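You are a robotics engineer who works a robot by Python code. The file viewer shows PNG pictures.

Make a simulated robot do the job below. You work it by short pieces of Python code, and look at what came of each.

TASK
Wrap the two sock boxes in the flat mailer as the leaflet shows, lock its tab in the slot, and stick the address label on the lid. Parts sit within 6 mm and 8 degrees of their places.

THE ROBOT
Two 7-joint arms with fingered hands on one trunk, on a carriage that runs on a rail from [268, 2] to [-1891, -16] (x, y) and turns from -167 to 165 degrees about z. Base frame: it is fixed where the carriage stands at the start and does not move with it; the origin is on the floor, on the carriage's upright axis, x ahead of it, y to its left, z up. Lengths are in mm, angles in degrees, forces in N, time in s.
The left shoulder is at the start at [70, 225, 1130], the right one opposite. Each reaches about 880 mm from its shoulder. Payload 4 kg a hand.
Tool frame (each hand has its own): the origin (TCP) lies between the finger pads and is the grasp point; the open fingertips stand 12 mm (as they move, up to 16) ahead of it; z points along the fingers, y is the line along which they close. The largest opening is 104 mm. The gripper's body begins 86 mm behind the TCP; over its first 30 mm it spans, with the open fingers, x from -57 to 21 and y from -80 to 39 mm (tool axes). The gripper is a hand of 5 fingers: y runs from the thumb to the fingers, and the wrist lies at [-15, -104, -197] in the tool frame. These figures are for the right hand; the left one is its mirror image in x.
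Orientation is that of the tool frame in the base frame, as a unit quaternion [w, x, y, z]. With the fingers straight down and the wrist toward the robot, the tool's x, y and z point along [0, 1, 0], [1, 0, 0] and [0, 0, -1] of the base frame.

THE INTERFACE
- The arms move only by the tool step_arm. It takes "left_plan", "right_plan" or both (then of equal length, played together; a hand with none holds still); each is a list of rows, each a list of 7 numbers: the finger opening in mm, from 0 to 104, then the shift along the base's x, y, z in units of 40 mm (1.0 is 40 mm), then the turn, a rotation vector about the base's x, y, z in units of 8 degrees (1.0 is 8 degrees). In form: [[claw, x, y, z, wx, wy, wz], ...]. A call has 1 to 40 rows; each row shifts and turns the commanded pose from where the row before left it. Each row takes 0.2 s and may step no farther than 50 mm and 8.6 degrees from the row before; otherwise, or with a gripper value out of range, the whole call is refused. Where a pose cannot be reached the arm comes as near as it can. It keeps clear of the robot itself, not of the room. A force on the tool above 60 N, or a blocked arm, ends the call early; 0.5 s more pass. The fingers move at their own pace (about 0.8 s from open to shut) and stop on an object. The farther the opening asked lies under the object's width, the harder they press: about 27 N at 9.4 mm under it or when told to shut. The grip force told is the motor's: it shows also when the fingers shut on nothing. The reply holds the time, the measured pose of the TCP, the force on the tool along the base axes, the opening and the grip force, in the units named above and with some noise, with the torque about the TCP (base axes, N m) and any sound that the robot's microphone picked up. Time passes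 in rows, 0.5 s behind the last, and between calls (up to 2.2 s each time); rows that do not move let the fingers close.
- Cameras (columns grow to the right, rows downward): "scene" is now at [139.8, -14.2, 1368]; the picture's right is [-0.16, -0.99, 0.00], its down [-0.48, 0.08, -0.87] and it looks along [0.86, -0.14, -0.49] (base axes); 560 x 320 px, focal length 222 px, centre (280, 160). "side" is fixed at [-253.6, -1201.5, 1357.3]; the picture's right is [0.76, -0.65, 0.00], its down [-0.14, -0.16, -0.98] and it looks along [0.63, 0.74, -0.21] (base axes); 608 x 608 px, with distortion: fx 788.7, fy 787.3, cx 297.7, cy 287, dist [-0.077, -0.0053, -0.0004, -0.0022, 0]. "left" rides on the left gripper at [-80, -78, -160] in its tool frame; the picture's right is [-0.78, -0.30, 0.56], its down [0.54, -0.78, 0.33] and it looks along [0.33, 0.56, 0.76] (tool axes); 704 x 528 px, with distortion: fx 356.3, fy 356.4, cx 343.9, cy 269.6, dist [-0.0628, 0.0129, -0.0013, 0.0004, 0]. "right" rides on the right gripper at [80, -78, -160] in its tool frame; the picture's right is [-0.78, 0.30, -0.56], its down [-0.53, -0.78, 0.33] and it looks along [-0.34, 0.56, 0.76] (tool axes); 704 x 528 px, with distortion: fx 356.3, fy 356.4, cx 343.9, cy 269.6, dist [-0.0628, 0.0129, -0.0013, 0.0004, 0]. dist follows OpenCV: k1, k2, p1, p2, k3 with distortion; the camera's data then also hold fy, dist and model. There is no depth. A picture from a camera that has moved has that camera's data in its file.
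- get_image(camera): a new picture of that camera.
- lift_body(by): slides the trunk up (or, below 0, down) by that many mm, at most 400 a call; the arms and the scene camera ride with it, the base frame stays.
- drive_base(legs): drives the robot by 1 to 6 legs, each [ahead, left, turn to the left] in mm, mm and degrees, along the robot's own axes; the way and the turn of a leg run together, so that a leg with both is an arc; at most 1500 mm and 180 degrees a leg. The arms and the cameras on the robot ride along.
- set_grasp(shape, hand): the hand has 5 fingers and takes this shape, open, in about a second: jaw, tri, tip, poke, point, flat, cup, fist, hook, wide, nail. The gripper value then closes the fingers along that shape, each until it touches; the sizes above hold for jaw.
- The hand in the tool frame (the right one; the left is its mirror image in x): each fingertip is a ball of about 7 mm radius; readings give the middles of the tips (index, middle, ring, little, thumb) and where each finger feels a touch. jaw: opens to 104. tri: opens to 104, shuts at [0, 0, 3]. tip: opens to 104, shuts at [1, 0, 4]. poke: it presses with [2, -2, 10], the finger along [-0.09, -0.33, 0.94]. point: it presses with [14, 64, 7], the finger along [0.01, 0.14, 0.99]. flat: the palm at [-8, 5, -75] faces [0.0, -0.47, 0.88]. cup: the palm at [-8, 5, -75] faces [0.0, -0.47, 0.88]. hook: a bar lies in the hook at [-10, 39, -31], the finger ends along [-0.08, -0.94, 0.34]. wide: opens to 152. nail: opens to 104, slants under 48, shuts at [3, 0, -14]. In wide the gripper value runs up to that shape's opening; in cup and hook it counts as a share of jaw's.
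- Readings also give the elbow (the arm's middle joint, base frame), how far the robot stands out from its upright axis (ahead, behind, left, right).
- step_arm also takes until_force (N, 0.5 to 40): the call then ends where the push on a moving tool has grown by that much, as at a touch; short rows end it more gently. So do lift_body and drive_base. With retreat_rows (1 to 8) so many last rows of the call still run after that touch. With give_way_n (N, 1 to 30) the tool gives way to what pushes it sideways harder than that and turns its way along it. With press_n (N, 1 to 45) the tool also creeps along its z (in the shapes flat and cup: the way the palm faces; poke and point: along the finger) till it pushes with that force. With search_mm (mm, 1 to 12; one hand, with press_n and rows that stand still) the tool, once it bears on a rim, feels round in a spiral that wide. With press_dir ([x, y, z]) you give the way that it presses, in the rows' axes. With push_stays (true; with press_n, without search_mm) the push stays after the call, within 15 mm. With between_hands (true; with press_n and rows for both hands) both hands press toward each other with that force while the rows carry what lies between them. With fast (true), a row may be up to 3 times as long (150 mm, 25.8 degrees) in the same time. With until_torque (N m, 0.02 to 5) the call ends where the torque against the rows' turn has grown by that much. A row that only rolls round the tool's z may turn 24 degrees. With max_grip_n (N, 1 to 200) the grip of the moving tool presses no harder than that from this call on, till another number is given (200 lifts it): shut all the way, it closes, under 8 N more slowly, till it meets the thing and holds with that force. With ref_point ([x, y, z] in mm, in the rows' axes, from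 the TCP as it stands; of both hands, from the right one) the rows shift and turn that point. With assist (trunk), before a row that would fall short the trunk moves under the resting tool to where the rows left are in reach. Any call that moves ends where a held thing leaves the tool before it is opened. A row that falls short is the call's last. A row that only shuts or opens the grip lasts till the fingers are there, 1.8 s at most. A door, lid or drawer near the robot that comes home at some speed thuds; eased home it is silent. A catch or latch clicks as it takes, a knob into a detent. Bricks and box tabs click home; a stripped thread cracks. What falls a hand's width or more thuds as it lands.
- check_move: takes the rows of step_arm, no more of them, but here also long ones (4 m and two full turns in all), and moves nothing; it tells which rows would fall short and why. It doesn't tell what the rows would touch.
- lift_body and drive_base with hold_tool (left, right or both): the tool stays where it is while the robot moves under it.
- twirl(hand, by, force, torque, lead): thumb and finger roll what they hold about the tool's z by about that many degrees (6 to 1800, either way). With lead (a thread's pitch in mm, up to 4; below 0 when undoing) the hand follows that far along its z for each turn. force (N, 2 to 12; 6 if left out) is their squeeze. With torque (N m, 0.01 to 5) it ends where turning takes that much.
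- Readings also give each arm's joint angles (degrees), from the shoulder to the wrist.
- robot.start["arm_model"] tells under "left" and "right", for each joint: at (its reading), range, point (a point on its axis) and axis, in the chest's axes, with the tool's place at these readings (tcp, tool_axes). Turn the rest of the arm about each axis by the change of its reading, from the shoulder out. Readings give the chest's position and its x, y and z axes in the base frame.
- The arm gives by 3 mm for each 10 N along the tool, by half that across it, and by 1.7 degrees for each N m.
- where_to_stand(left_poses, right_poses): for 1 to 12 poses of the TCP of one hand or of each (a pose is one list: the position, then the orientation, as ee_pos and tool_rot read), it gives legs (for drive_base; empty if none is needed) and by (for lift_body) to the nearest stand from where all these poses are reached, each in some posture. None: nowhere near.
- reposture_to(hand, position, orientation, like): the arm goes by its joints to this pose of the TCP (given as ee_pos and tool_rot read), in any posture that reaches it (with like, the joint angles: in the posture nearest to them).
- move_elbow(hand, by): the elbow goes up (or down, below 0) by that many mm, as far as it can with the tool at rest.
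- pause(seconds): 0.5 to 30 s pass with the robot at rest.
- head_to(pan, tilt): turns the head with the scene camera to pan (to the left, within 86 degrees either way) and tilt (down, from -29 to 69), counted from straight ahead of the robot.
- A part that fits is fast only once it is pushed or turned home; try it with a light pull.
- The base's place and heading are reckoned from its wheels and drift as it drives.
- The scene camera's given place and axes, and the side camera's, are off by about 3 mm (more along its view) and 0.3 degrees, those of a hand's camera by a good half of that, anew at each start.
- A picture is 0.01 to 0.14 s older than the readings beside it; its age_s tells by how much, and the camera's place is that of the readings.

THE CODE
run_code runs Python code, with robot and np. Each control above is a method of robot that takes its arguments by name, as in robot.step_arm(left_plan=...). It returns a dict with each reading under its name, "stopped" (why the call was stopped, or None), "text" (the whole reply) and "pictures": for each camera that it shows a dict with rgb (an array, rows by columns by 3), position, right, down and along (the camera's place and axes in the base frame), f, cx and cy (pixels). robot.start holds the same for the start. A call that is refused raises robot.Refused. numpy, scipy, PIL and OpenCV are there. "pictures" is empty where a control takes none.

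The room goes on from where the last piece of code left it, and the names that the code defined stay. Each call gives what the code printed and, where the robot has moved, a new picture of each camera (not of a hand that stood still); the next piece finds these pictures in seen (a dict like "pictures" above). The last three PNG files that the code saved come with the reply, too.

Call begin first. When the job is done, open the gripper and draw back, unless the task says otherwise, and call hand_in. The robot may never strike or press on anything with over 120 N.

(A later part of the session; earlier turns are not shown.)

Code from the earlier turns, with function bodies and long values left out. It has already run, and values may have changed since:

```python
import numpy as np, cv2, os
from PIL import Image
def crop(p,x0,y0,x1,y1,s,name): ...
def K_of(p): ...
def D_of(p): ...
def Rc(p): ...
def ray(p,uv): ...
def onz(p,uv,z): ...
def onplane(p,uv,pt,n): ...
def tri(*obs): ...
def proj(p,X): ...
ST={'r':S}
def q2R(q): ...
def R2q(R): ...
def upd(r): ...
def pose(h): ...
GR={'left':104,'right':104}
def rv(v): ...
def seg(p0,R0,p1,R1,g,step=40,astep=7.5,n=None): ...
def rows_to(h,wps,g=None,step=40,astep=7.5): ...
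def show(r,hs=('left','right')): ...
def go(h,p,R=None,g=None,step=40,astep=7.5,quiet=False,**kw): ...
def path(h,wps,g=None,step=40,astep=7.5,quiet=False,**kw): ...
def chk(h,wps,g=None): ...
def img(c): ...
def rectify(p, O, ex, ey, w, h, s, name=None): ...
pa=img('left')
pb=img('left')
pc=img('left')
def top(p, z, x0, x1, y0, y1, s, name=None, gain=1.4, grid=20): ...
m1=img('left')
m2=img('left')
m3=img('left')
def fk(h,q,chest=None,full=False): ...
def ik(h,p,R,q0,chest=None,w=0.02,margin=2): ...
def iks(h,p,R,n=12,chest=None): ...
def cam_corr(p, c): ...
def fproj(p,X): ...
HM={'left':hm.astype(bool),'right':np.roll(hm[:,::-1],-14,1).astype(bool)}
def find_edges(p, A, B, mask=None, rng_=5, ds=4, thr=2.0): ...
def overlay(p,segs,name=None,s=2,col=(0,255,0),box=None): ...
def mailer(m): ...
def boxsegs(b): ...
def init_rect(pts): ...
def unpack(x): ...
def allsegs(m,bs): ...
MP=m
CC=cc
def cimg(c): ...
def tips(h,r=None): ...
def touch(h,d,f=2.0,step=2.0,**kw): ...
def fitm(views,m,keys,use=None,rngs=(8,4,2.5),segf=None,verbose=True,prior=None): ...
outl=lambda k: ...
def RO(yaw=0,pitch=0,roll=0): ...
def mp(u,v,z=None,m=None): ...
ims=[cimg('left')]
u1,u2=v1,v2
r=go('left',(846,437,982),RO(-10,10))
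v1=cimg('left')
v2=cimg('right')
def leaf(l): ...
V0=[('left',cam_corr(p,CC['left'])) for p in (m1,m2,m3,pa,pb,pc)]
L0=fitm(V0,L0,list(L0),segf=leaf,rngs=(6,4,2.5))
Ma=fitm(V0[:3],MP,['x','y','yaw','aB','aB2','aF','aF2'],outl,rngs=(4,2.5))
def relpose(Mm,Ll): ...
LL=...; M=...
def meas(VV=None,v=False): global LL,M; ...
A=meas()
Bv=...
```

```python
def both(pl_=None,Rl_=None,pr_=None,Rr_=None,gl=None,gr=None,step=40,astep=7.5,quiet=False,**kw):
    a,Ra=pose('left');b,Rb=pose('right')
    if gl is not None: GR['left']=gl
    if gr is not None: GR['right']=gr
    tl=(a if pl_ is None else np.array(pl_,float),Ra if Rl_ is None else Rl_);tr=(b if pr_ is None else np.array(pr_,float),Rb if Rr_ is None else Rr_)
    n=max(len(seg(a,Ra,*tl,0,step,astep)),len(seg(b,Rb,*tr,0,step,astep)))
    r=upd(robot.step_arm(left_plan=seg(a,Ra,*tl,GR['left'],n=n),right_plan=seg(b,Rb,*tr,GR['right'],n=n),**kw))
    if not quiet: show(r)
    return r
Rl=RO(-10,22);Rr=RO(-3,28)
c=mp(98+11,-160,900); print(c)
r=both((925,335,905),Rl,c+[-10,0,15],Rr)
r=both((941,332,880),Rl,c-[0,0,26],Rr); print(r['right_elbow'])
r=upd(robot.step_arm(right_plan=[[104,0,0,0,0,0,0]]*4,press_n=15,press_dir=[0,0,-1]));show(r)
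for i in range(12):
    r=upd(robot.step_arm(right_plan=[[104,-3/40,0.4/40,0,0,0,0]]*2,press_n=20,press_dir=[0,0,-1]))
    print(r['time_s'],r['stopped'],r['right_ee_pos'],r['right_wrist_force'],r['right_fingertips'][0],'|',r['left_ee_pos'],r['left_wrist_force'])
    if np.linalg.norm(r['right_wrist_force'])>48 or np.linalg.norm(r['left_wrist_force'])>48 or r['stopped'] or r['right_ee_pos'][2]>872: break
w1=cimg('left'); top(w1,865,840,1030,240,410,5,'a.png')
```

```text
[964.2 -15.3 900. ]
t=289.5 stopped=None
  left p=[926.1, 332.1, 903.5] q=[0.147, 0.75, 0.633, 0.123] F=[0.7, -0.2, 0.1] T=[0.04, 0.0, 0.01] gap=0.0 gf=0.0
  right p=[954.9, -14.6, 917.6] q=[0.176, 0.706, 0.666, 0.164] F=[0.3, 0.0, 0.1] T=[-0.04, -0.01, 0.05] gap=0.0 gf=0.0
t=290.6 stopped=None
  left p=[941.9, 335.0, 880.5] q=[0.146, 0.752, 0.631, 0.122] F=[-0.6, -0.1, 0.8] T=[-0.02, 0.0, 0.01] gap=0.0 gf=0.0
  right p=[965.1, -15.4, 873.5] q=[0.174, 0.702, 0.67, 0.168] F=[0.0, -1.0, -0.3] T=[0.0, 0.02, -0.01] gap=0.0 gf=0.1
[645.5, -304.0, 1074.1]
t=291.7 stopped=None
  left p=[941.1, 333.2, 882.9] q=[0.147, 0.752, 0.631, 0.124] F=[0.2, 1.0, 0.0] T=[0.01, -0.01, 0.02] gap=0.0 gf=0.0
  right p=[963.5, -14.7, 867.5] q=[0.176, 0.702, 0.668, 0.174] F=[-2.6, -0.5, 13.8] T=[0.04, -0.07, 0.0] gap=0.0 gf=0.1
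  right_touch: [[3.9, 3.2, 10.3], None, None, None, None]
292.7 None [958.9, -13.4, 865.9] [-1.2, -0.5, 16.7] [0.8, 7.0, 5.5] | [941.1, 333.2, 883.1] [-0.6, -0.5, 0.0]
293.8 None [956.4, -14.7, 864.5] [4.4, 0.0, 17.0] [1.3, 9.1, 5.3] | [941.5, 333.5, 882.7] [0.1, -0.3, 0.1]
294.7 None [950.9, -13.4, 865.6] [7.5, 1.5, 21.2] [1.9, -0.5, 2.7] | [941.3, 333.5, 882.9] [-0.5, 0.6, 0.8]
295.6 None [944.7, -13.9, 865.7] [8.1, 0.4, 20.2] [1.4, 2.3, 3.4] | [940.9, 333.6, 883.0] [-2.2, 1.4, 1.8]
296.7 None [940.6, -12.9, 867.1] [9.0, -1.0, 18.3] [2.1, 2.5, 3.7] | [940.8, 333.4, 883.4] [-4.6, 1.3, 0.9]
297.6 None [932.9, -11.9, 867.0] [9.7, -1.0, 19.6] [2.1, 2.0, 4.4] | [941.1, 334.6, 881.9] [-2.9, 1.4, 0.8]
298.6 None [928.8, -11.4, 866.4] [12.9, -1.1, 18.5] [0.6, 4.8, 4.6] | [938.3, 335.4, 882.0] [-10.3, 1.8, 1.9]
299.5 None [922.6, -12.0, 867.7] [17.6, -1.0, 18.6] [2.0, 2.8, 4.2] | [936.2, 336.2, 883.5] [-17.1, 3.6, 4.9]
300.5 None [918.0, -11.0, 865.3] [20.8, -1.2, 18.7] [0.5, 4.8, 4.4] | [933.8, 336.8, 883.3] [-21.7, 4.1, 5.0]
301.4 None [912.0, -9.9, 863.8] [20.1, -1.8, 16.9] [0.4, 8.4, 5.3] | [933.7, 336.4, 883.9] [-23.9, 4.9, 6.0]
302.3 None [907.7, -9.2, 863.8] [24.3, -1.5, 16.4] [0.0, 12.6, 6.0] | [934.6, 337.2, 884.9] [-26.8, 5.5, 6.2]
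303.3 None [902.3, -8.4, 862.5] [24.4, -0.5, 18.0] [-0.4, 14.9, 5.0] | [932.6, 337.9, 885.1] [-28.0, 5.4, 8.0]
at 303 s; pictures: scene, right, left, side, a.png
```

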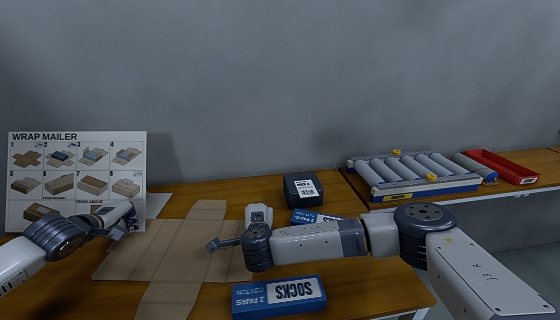

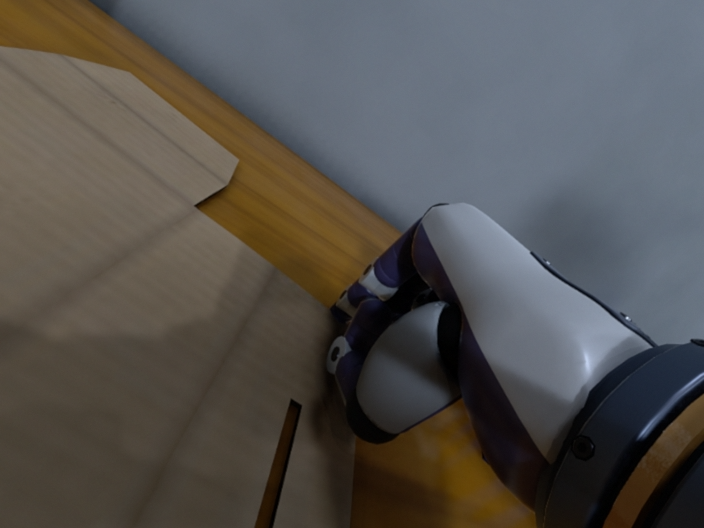

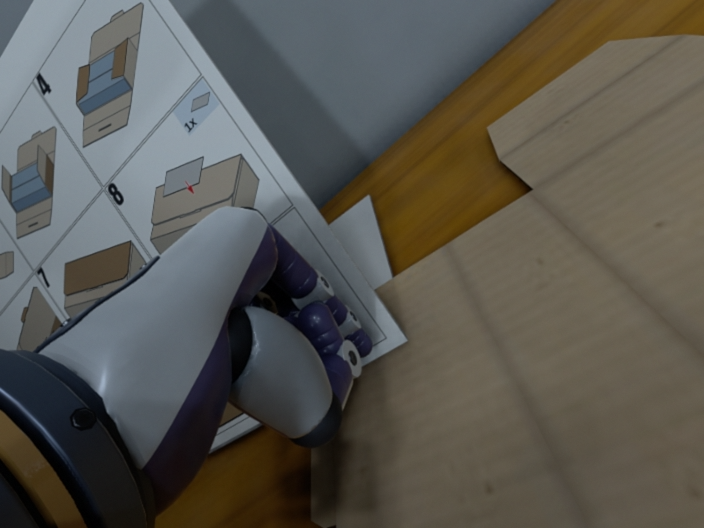

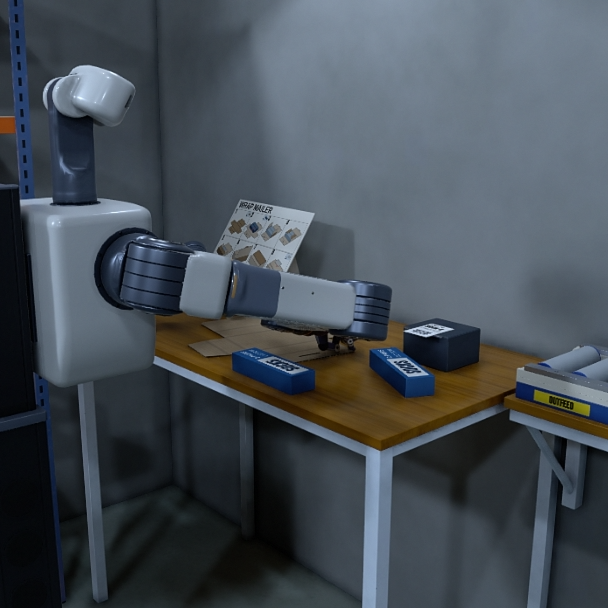

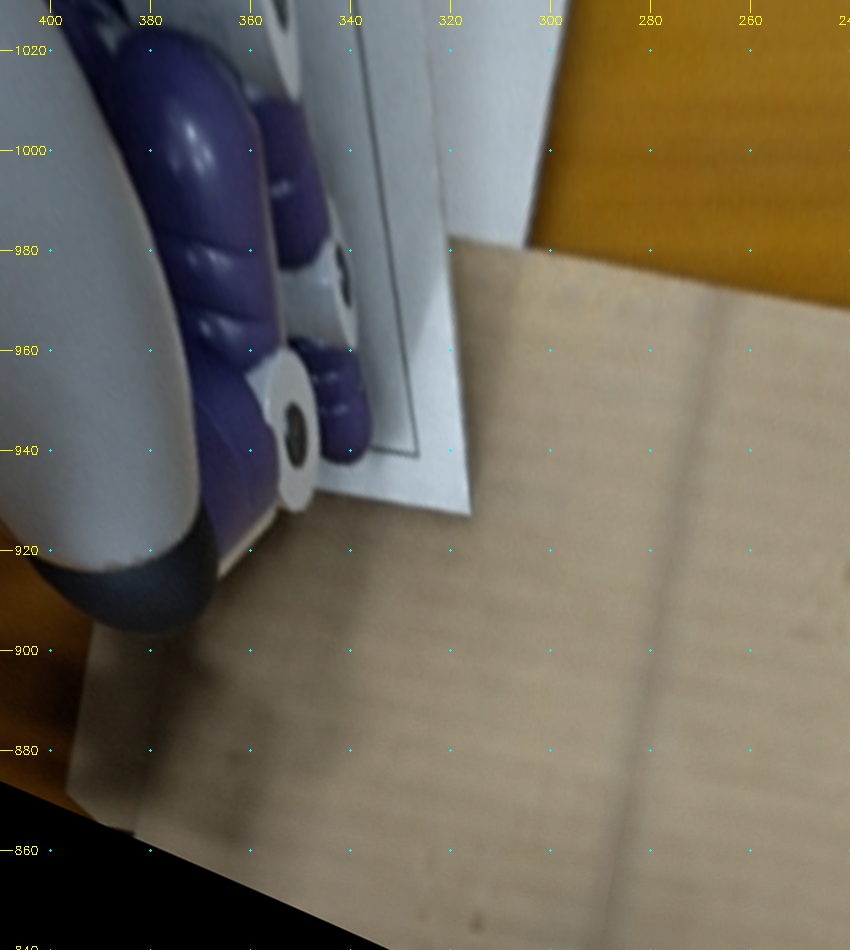

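```python
def meas1(p,h='left',v=False):
    global LL,M
    VV=[(h,p)]
    LL=fitm(VV,LL,['x','y','yaw'],segf=leaf,rngs=(10,6,4,2.5),verbose=v); M=fitm(VV,M,['x','y','yaw'],lambda k:k in('Bwf','Fwl','Fdl','Fe','Fdr','Fwr','Bwn','Bdn','Ben') ,rngs=(10,6,4,2.5),verbose=v)
    print('t',ST['r']['time_s'],relpose(M,LL),'| M',[round(M[k],1) for k in('x','y','yaw')],'L',[round(LL[k],1) for k in('x','y','yaw')])
M.update(x=848,y=168,yaw=-10.3,aB=2,aB2=-2);LL.update(x=925,y=314,yaw=-9.5)
meas1(w1,v=True)
r=upd(robot.pause(seconds=5)); w2=cimg('left'); meas1(w2); print(r['right_wrist_force'],r['left_wrist_force'])
r=upd(robot.pause(seconds=5)); w3=cimg('left'); meas1(w3); print(r['right_wrist_force'],r['left_wrist_force'])
Image.fromarray(np.hstack([top(p,865,860,1020,260,400,5) for p in (w1,w3)])).save('a.png')
overlay(w3,list(mailer(M).values())+list(leaf(LL).values()),'b.png')
```

```text
{'x': 928.3, 'y': 315.9, 'yaw': -9.8} n 58 med 0.16
{'x': 846.7, 'y': 176.3, 'yaw': -13.0} n 46 med 0.27
t 303.3 depth 54.4 width 61.0 angle 3.18 | M [846.7, 176.3, -13.0] L [928.3, 315.9, -9.8]
t 308.3 depth 54.9 width 59.3 angle 3.01 | M [848.5, 174.4, -12.9] L [929.9, 315.7, -9.9]
[24.6, -1.4, 17.2] [-28.5, 5.5, 7.8]
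t 313.3 depth 55.0 width 59.4 angle 3.08 | M [848.5, 174.4, -13.0] L [929.8, 315.7, -9.9]
[24.1, -2.1, 17.6] [-29.2, 6.2, 8.0]
at 313 s; pictures: scene, side, a.png, b.png
```

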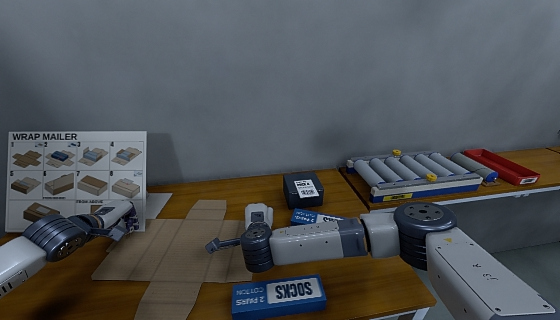

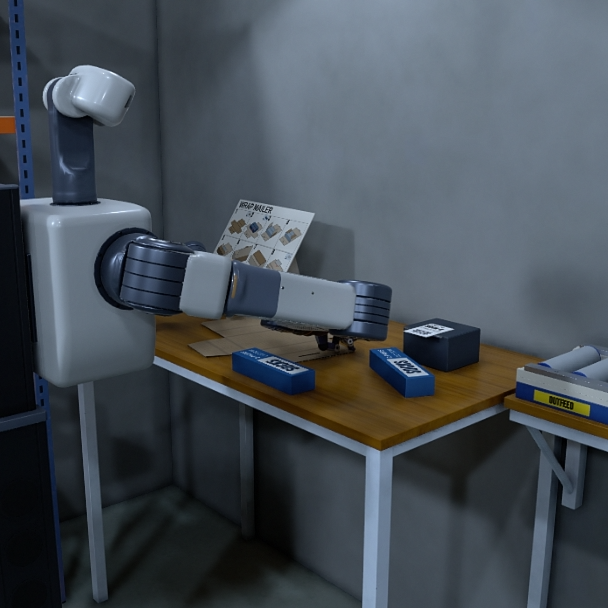

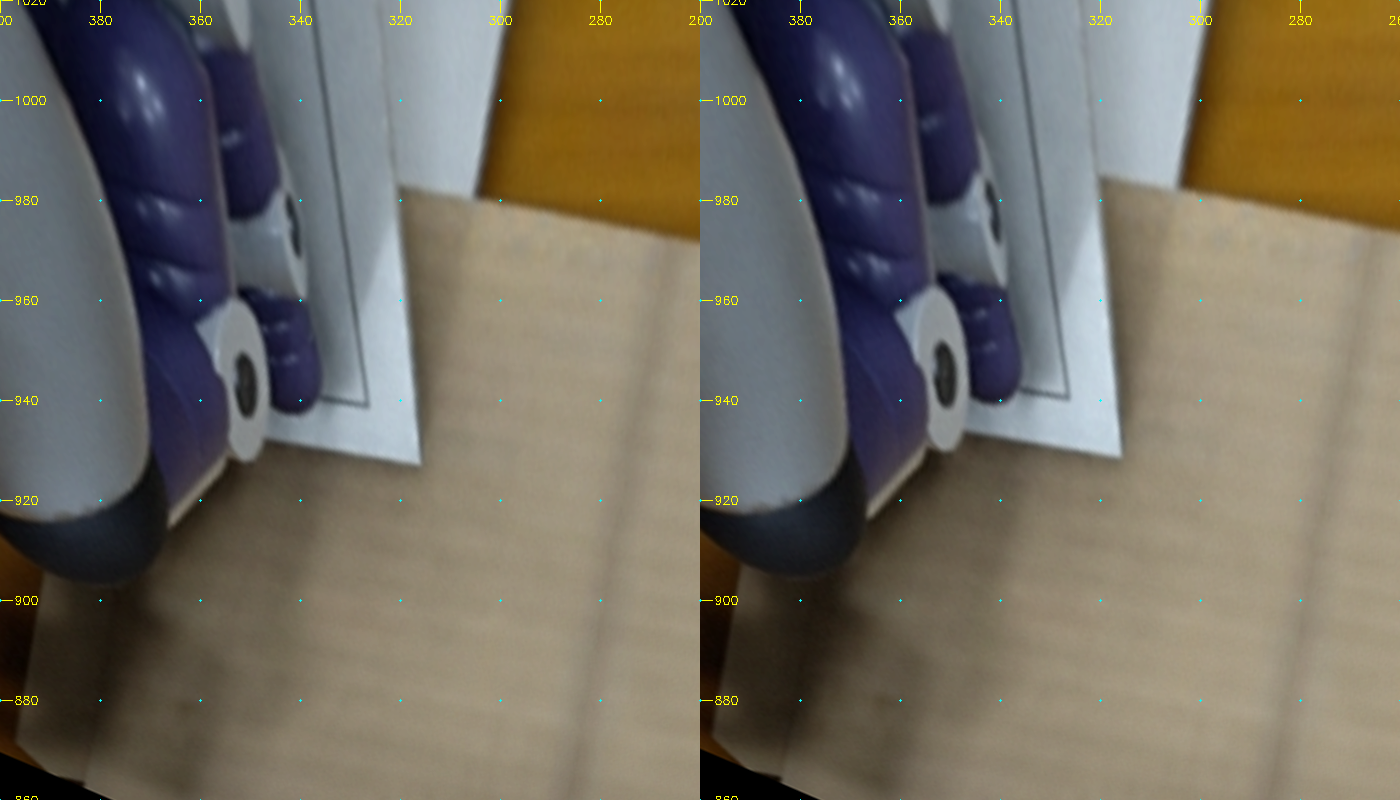

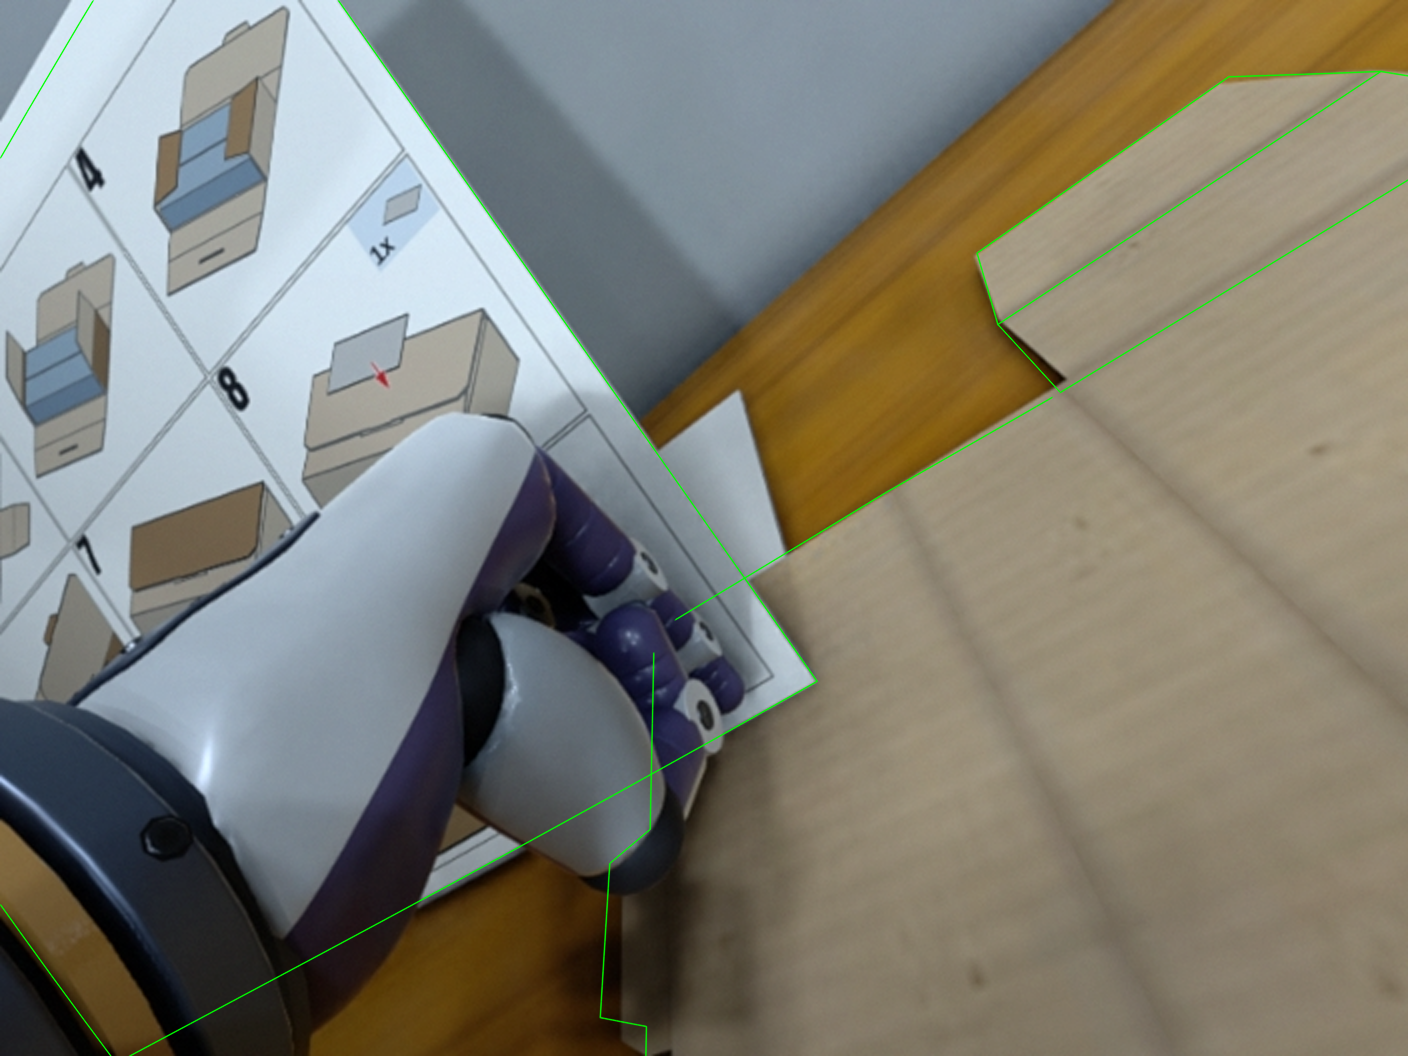

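```python
r=upd(robot.step_arm(right_plan=[[104,10/40,-1/40,0,0,0,0]]*3+[[104,3/40,0,15/40,0,0,0]]*4)); show(r)
r=upd(robot.set_grasp(shape='hook',hand='right')); show(r); print(r['right_fingertips'])
w4=cimg('left'); top(w4,865,860,1020,260,400,5,'a.png')
```

```text
t=315.1 stopped=None
  left p=[935.9, 331.8, 884.4] q=[0.146, 0.752, 0.631, 0.122] F=[-18.0, 0.4, 6.9] T=[-0.03, 0.16, -0.13] gap=0.0 gf=0.0
  right p=[935.8, -13.6, 907.2] q=[0.177, 0.703, 0.668, 0.169] F=[6.7, -2.2, 0.4] T=[-0.01, -0.01, 0.0] gap=0.0 gf=0.0
  left_touch: [[-6.5, -0.4, 10.1], None, None, None, None]
  right_touch: [[3.6, -9.5, -3.7], None, None, None, None]
t=316.8 stopped=None
  left p=[943.2, 334.2, 879.7] q=[0.146, 0.752, 0.631, 0.123] F=[-0.1, 0.3, 0.1] T=[0.0, 0.02, 0.0] gap=0.0 gf=0.1
  right p=[935.2, -10.1, 906.5] q=[0.174, 0.703, 0.669, 0.167] F=[-0.1, 0.1, 0.3] T=[-0.02, -0.02, -0.01] gap=40.0 gf=0.1
[[7.5, 35.1, -14.3], [-10.1, 39.3, -9.4], [-28.0, 32.5, -14.5], [-47.1, 22.3, -29.3], [48.4, 49.4, -41.7]]
at 317 s; pictures: scene, right, left, side, a.png
```

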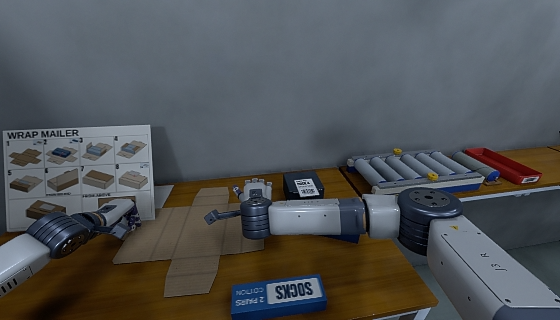

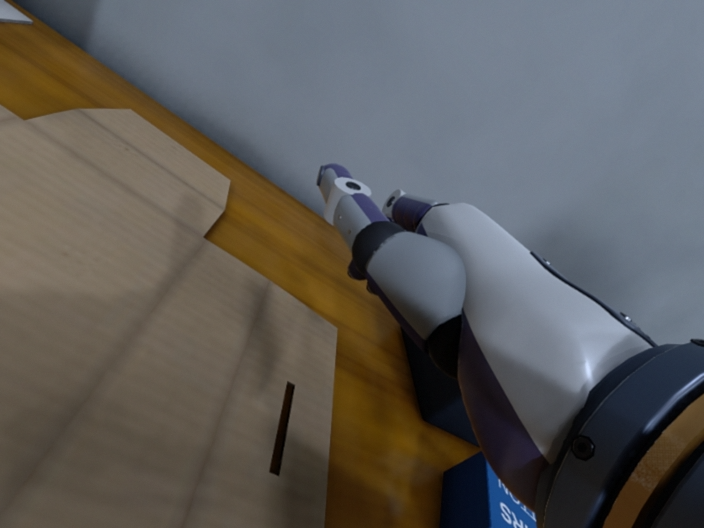

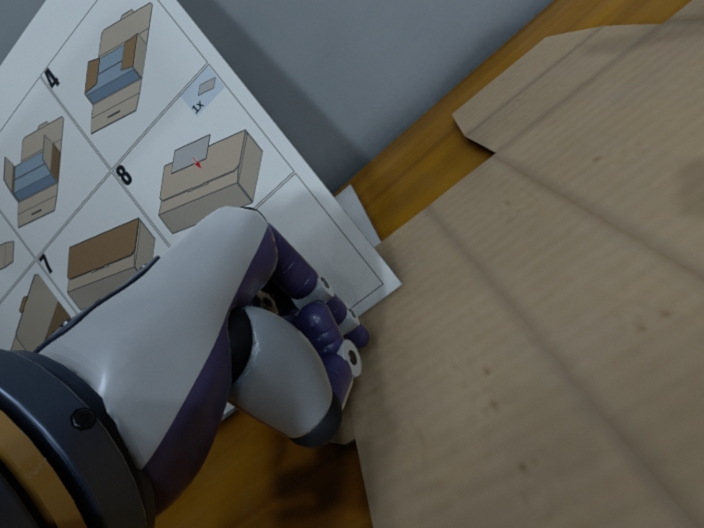

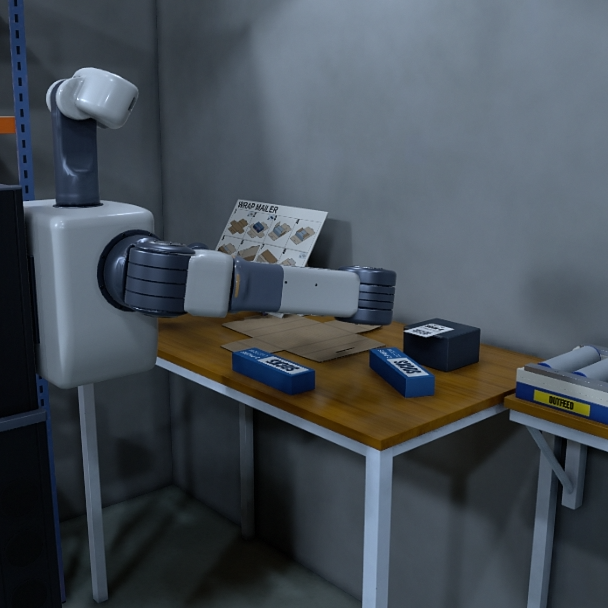

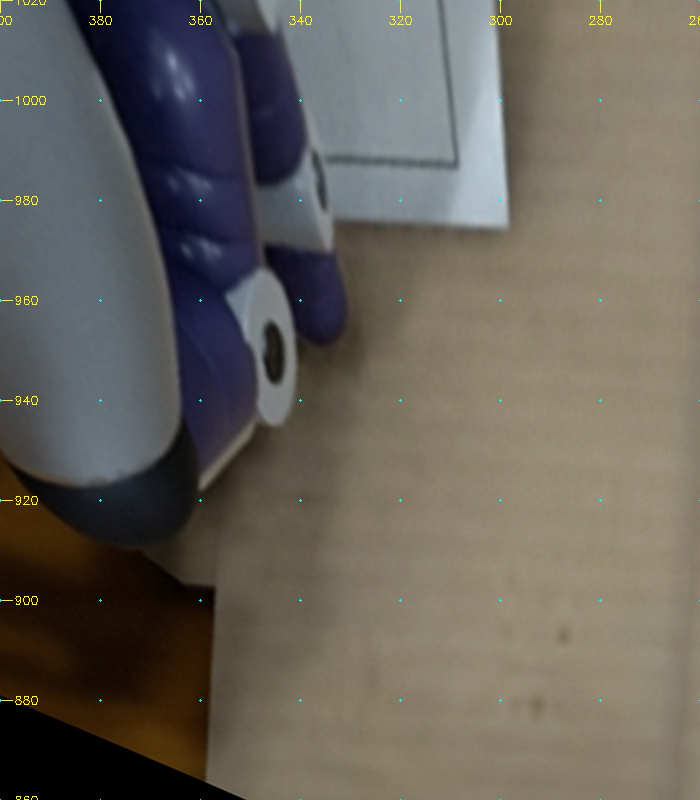

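```python
r=both((900,360,920),RO(-10,15),(880,0,960),RO(20,20),quiet=True)
r=both((866,430,982),RO(-10,10),(820,30,1010),RO(60,15),quiet=True)
HM['right']=HM['right'].copy(); HMr0=HM['right'].copy(); HM['right'][150:380,300:470]=True
M.update(x=912,y=142,yaw=-3,aB=2,aB2=-2);LL.update(x=973,y=297,yaw=-2)
VV=[('left',cimg('left')),('right',cimg('right'))]
LL=fitm(VV,LL,['x','y','yaw'],segf=leaf,rngs=(14,10,6)); M=fitm(VV,M,['x','y','yaw'],lambda k:outl(k) and k[0]!='F',rngs=(14,10,6))
meas(VV)
Image.fromarray(np.hstack([overlay(p,list(mailer(M).values())+list(leaf(LL).values()),s=1) for h,p in VV])).save('a.png')
top(VV[0][1],865,860,1050,230,400,5,'b.png')
```

```text
{'x': 970.7, 'y': 298.1, 'yaw': -2.8} n 333 med 0.41
{'x': 913.1, 'y': 141.8, 'yaw': -3.8} n 212 med 0.74
t 320.5 depth 56.5 width 55.8 angle 0.59 | M [912.7, 142.3, -3.6, 5.7, -9.1] L [968.8, 298.6, -3.0]
at 320 s; pictures: scene, right, left, side, a.png, b.png
```

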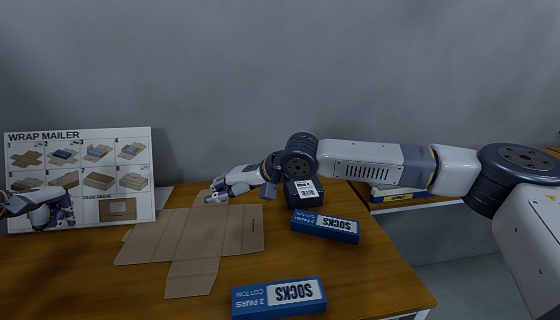

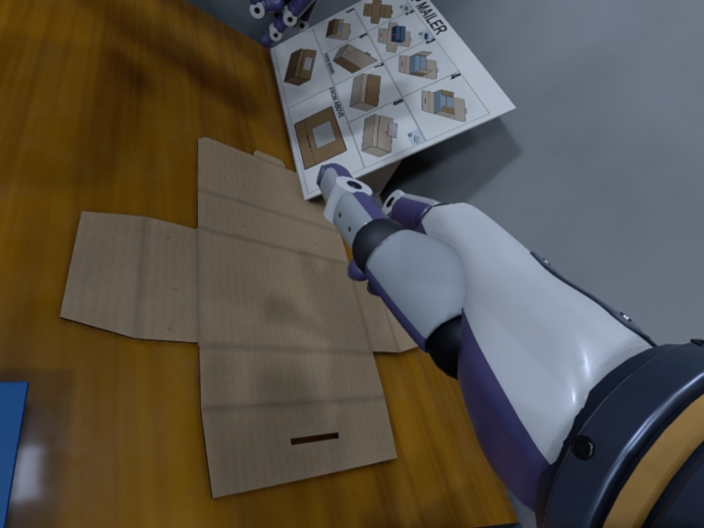

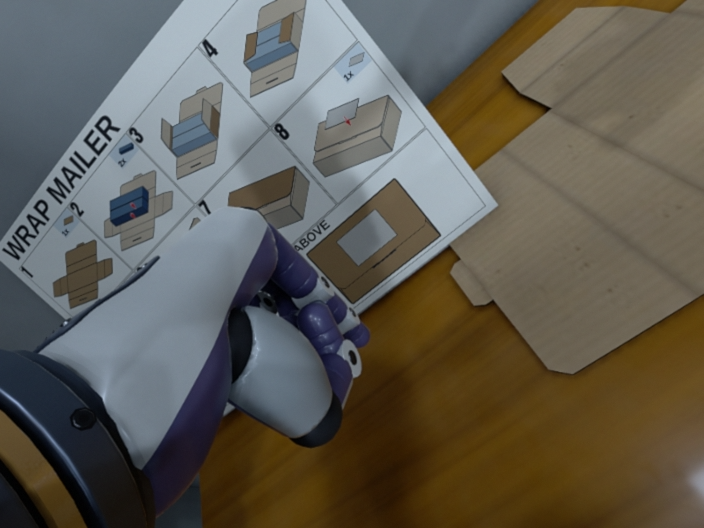

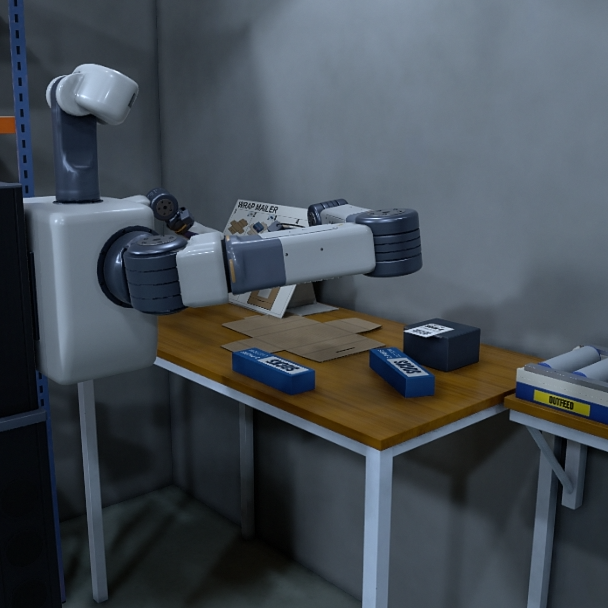

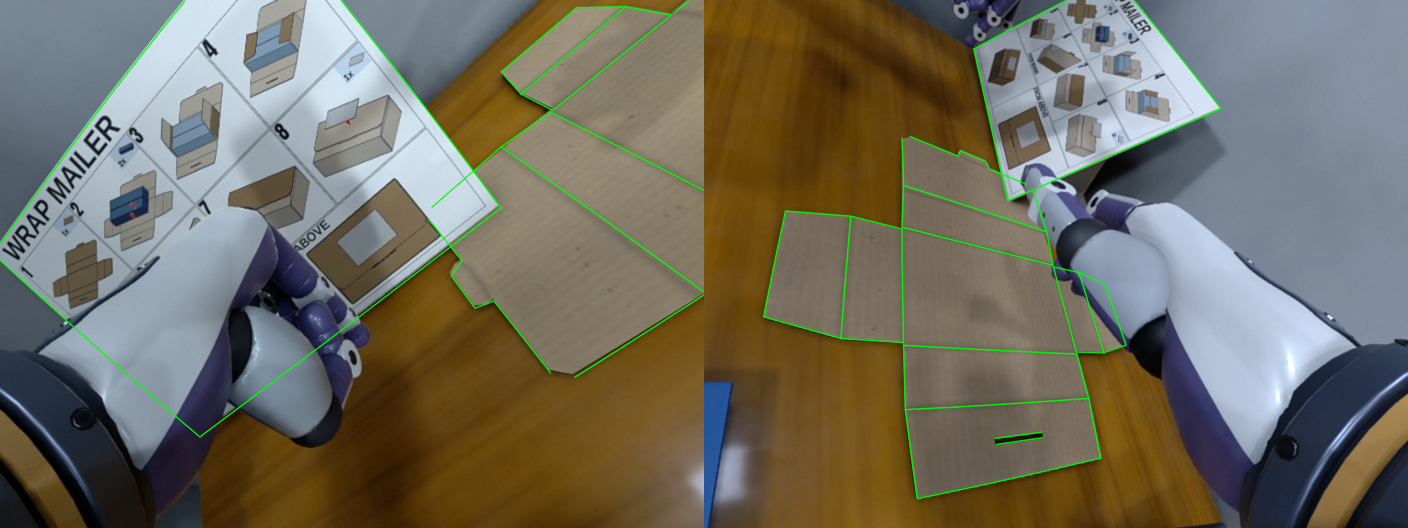

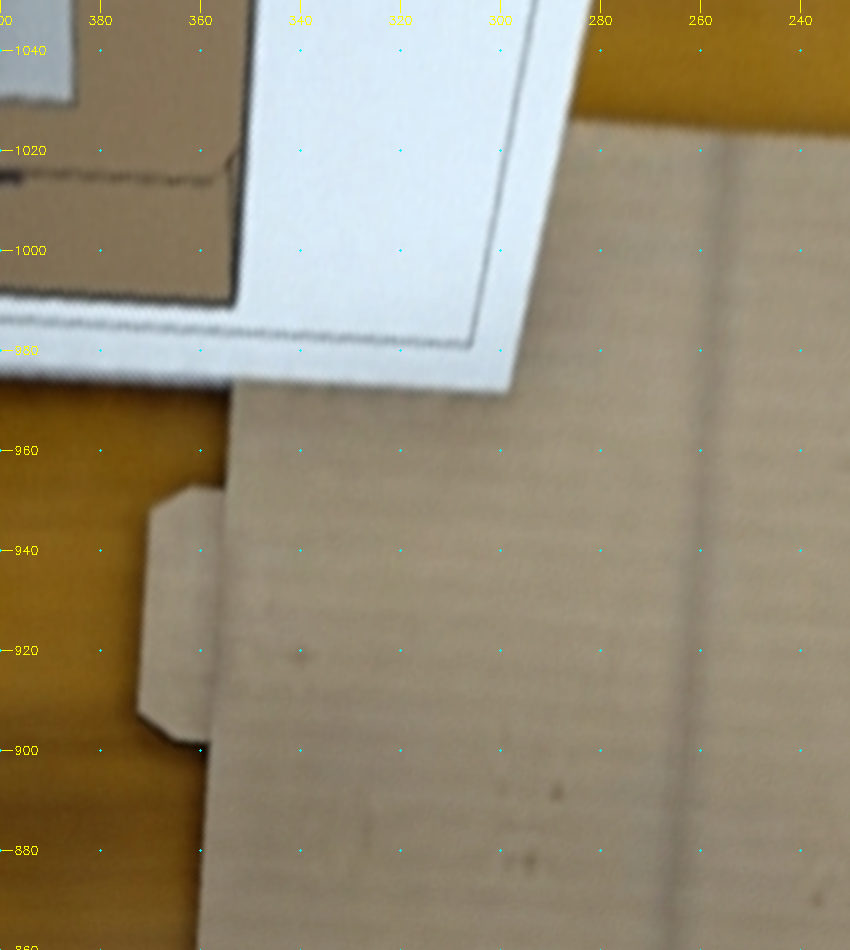

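```python
r=upd(robot.set_grasp(shape='fist',hand='left')); print(r['left_fingertips'])
Rl=RO(-8,4);Rr=RO(-9,27)
c=mp(99.5,-148,867)+rv([0,0,-9])@np.array([14,0,0])   # where the ring/index tips should stand
tip=np.array([-10,33.8,-14.4]); T=c-Rr@tip; print(T)
r=both((915,322,890),Rl,T+[0,0,45],Rr,quiet=True); print(r['left_elbow'],r['right_elbow'])
r=both((920,322,866),Rl,T+[0,0,10],Rr); print(tips('right'))
r=touch('left',(26,0,0),2.5,3.5)
r=upd(robot.step_arm(right_plan=[[104,0,0,0,0,0,0]]*5,press_n=8,press_dir=[0,0,-1]));show(r); print(tips('right'))
```

```text
[[-6.0, -6.1, -52.4], [9.5, -8.4, -51.6], [25.1, -10.4, -59.7], [36.7, -9.8, -61.5], [-21.9, 21.0, -20.2]]
[994.8  -0.3 838.8]
[516.2, 497.1, 1048.0] [651.9, -260.6, 1065.2]
t=325.3 stopped=None
  left p=[919.6, 322.0, 865.0] q=[0.023, 0.755, 0.655, 0.024] F=[-0.7, 0.3, 0.5] T=[0.04, -0.05, 0.02] gap=0.0 gf=0.1
  right p=[997.3, -2.2, 848.3] q=[0.175, 0.739, 0.633, 0.151] F=[-0.4, -0.6, 0.8] T=[0.04, 0.01, -0.01] gap=40.0 gf=0.1
[[1019.1    2.5  879.3]
 [1024.   -17.7  873.2]
 [1013.4  -33.4  875.1]
 [ 996.   -49.9  885. ]
 [1029.8   44.2  908.2]]
t=327.9 stopped=None
  left p=[947.0, 321.9, 866.3] q=[0.024, 0.755, 0.655, 0.022] F=[0.3, -0.5, 0.4] T=[0.02, 0.02, 0.03] gap=0.0 gf=0.0
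t=329.2 stopped=None
  left p=[945.7, 322.9, 867.4] q=[0.026, 0.755, 0.655, 0.023] F=[0.7, -0.9, -0.2] T=[0.01, 0.0, 0.0] gap=0.0 gf=0.1
  right p=[994.6, -1.7, 841.6] q=[0.178, 0.739, 0.632, 0.152] F=[-0.7, -1.4, 5.5] T=[-0.05, -0.18, -0.04] gap=40.0 gf=0.1
  right_touch: [None, [-10.1, 34.1, -4.4], None, None, None]
[[1016.2    3.   872.7]
 [1022.   -15.9  868.7]
 [1010.5  -32.8  868.6]
 [ 992.9  -49.3  878.5]
 [1026.9   44.8  901.6]]
at 329 s; pictures: scene, right, left, side
```

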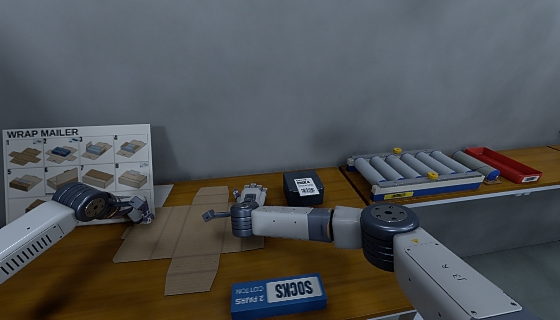

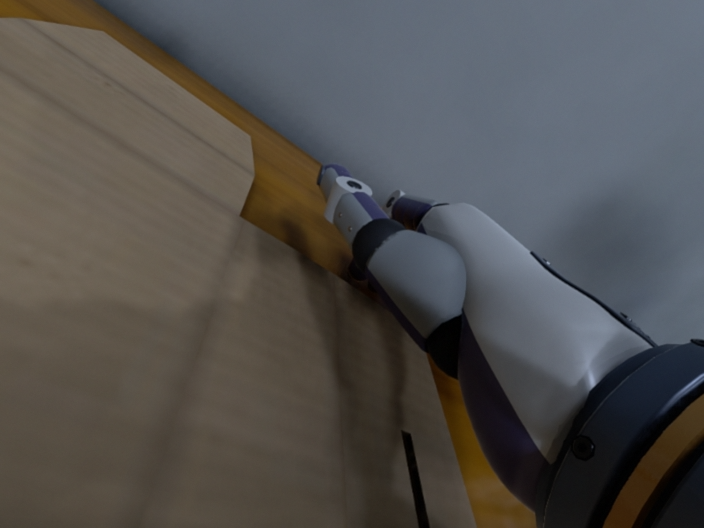

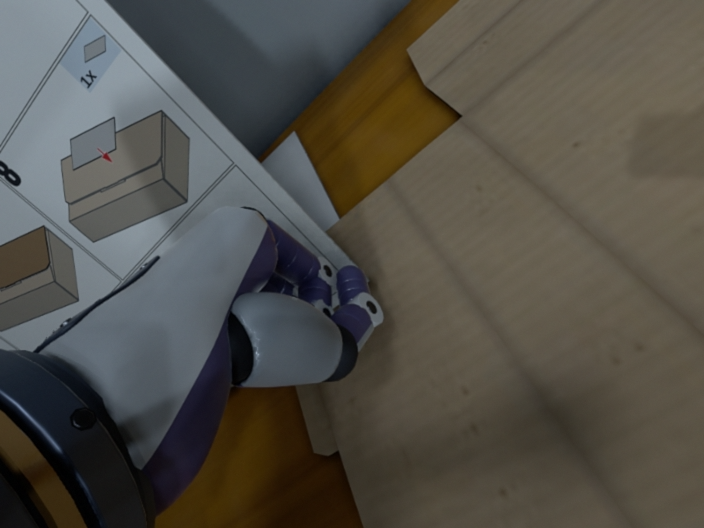

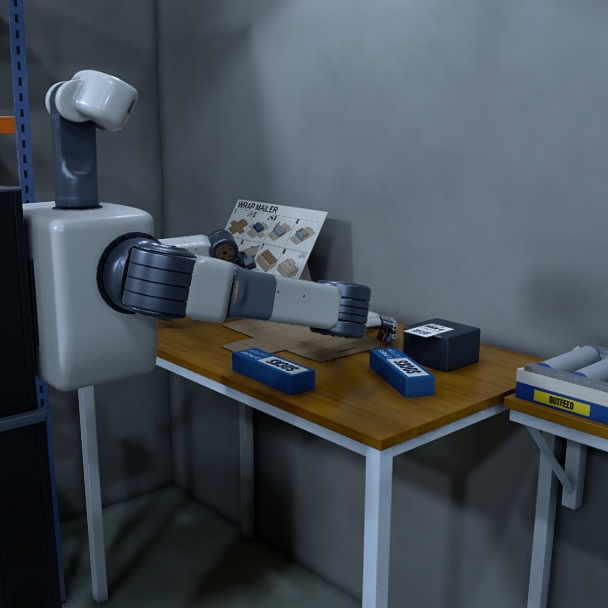

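```python
r=upd(robot.step_arm(left_plan=[[104,0,0,-3/40,0,0,0]]*2,right_plan=[[104,0,0,0,-2.5/8,0,0]]*2)); show(r)
ims=[cimg('left')]
for i in range(16):
    r=upd(robot.step_arm(right_plan=[[104,-3/40,0.3/40,0,0,0,0]]*2,press_n=12,press_dir=[0,0,-1]))
    print(r['time_s'],r['stopped'],r['right_ee_pos'],r['right_wrist_force'],[t[1] for t in r['right_fingertips'][:3]],'|',r['left_ee_pos'],r['left_wrist_force'])
    ims.append(cimg('left'))
    if np.linalg.norm(r['right_wrist_force'])>48 or np.linalg.norm(r['left_wrist_force'])>50 or r['stopped'] or tips('right')[1][2]>872: break
show(r)
Image.fromarray(np.hstack([top(p,865,860,1060,220,380,4) for p in (ims[0],ims[-1])])).save('a.png')
```

```text
t=330.9 stopped=None
  left p=[946.5, 322.1, 859.6] q=[0.025, 0.755, 0.655, 0.022] F=[0.2, 0.5, -0.1] T=[-0.01, -0.01, -0.04] gap=0.0 gf=0.0
  right p=[996.5, -3.3, 840.9] q=[0.212, 0.732, 0.635, 0.125] F=[1.3, -2.8, 7.3] T=[-0.01, -0.15, -0.06] gap=40.0 gf=0.1
  right_touch: [None, [-6.6, 32.1, -3.1], None, None, None]
332.0 None [991.3, -1.7, 840.4] [2.6, -0.1, 9.8] [32.5, 39.9, 30.6] | [946.4, 322.3, 859.7] [-0.5, -0.1, -0.7]
332.9 None [984.2, -0.2, 839.3] [4.6, 0.0, 11.5] [32.5, 37.1, 30.6] | [946.3, 322.2, 859.9] [-0.4, 0.4, 0.2]
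334.0 None [978.9, 0.1, 840.9] [4.7, -0.1, 12.7] [33.6, 37.1, 30.6] | [946.2, 322.3, 859.9] [-0.2, -0.2, -0.3]
334.8 None [972.9, 0.9, 841.3] [6.4, -0.6, 13.6] [34.3, 38.0, 31.9] | [945.1, 322.1, 862.0] [-2.0, 0.0, 1.6]
335.8 None [967.8, 1.2, 842.1] [9.4, 0.5, 11.6] [33.8, 34.9, 31.9] | [944.9, 323.7, 861.2] [-6.2, 1.3, 3.5]
336.7 None [962.1, 1.2, 841.8] [13.3, -0.3, 11.2] [34.8, 36.5, 33.1] | [944.3, 324.0, 862.2] [-12.9, 2.3, 5.1]
337.7 None [957.9, 1.9, 841.0] [18.6, 0.9, 9.8] [34.8, 36.4, 32.5] | [941.2, 324.7, 863.9] [-20.7, 3.8, 6.0]
338.6 None [952.5, 1.7, 841.4] [24.6, -0.6, 9.9] [34.8, 37.1, 33.4] | [938.7, 324.1, 863.2] [-27.0, 3.7, 8.8]
339.6 None [948.7, 1.6, 840.7] [28.9, 0.1, 9.8] [34.8, 35.2, 32.0] | [937.8, 325.8, 863.5] [-35.8, 5.8, 9.5]
340.5 None [942.3, 1.6, 841.4] [33.3, 1.3, 12.4] [34.8, 36.8, 32.0] | [936.0, 324.3, 865.0] [-41.3, 5.4, 13.1]
341.5 None [936.3, 1.5, 841.3] [33.3, 1.3, 12.3] [34.2, 36.4, 31.7] | [935.0, 325.2, 866.0] [-42.6, 6.5, 14.4]
342.4 None [931.4, 1.2, 842.5] [38.4, 0.9, 11.9] [35.0, 37.2, 30.9] | [933.4, 325.2, 867.1] [-47.2, 5.5, 16.5]
t=342.4 stopped=None
  left p=[933.4, 325.2, 867.1] q=[0.032, 0.761, 0.647, 0.025] F=[-47.2, 5.5, 16.5] T=[-0.33, -0.63, -0.68] gap=0.0 gf=0.0
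  right p=[931.4, 1.2, 842.5] q=[0.212, 0.731, 0.636, 0.125] F=[38.4, 0.9, 11.9] T=[0.0, 0.57, 0.16] gap=40.0 gf=0.1
  left_touch: [None, [10.9, 28.2, -26.9], None, None, [-17.0, 14.3, -5.3]]
  right_touch: [[11.7, 30.7, -10.0], None, [-23.7, 27.5, -9.1], None, None]
at 342 s; pictures: scene, right, left, side, a.png
```

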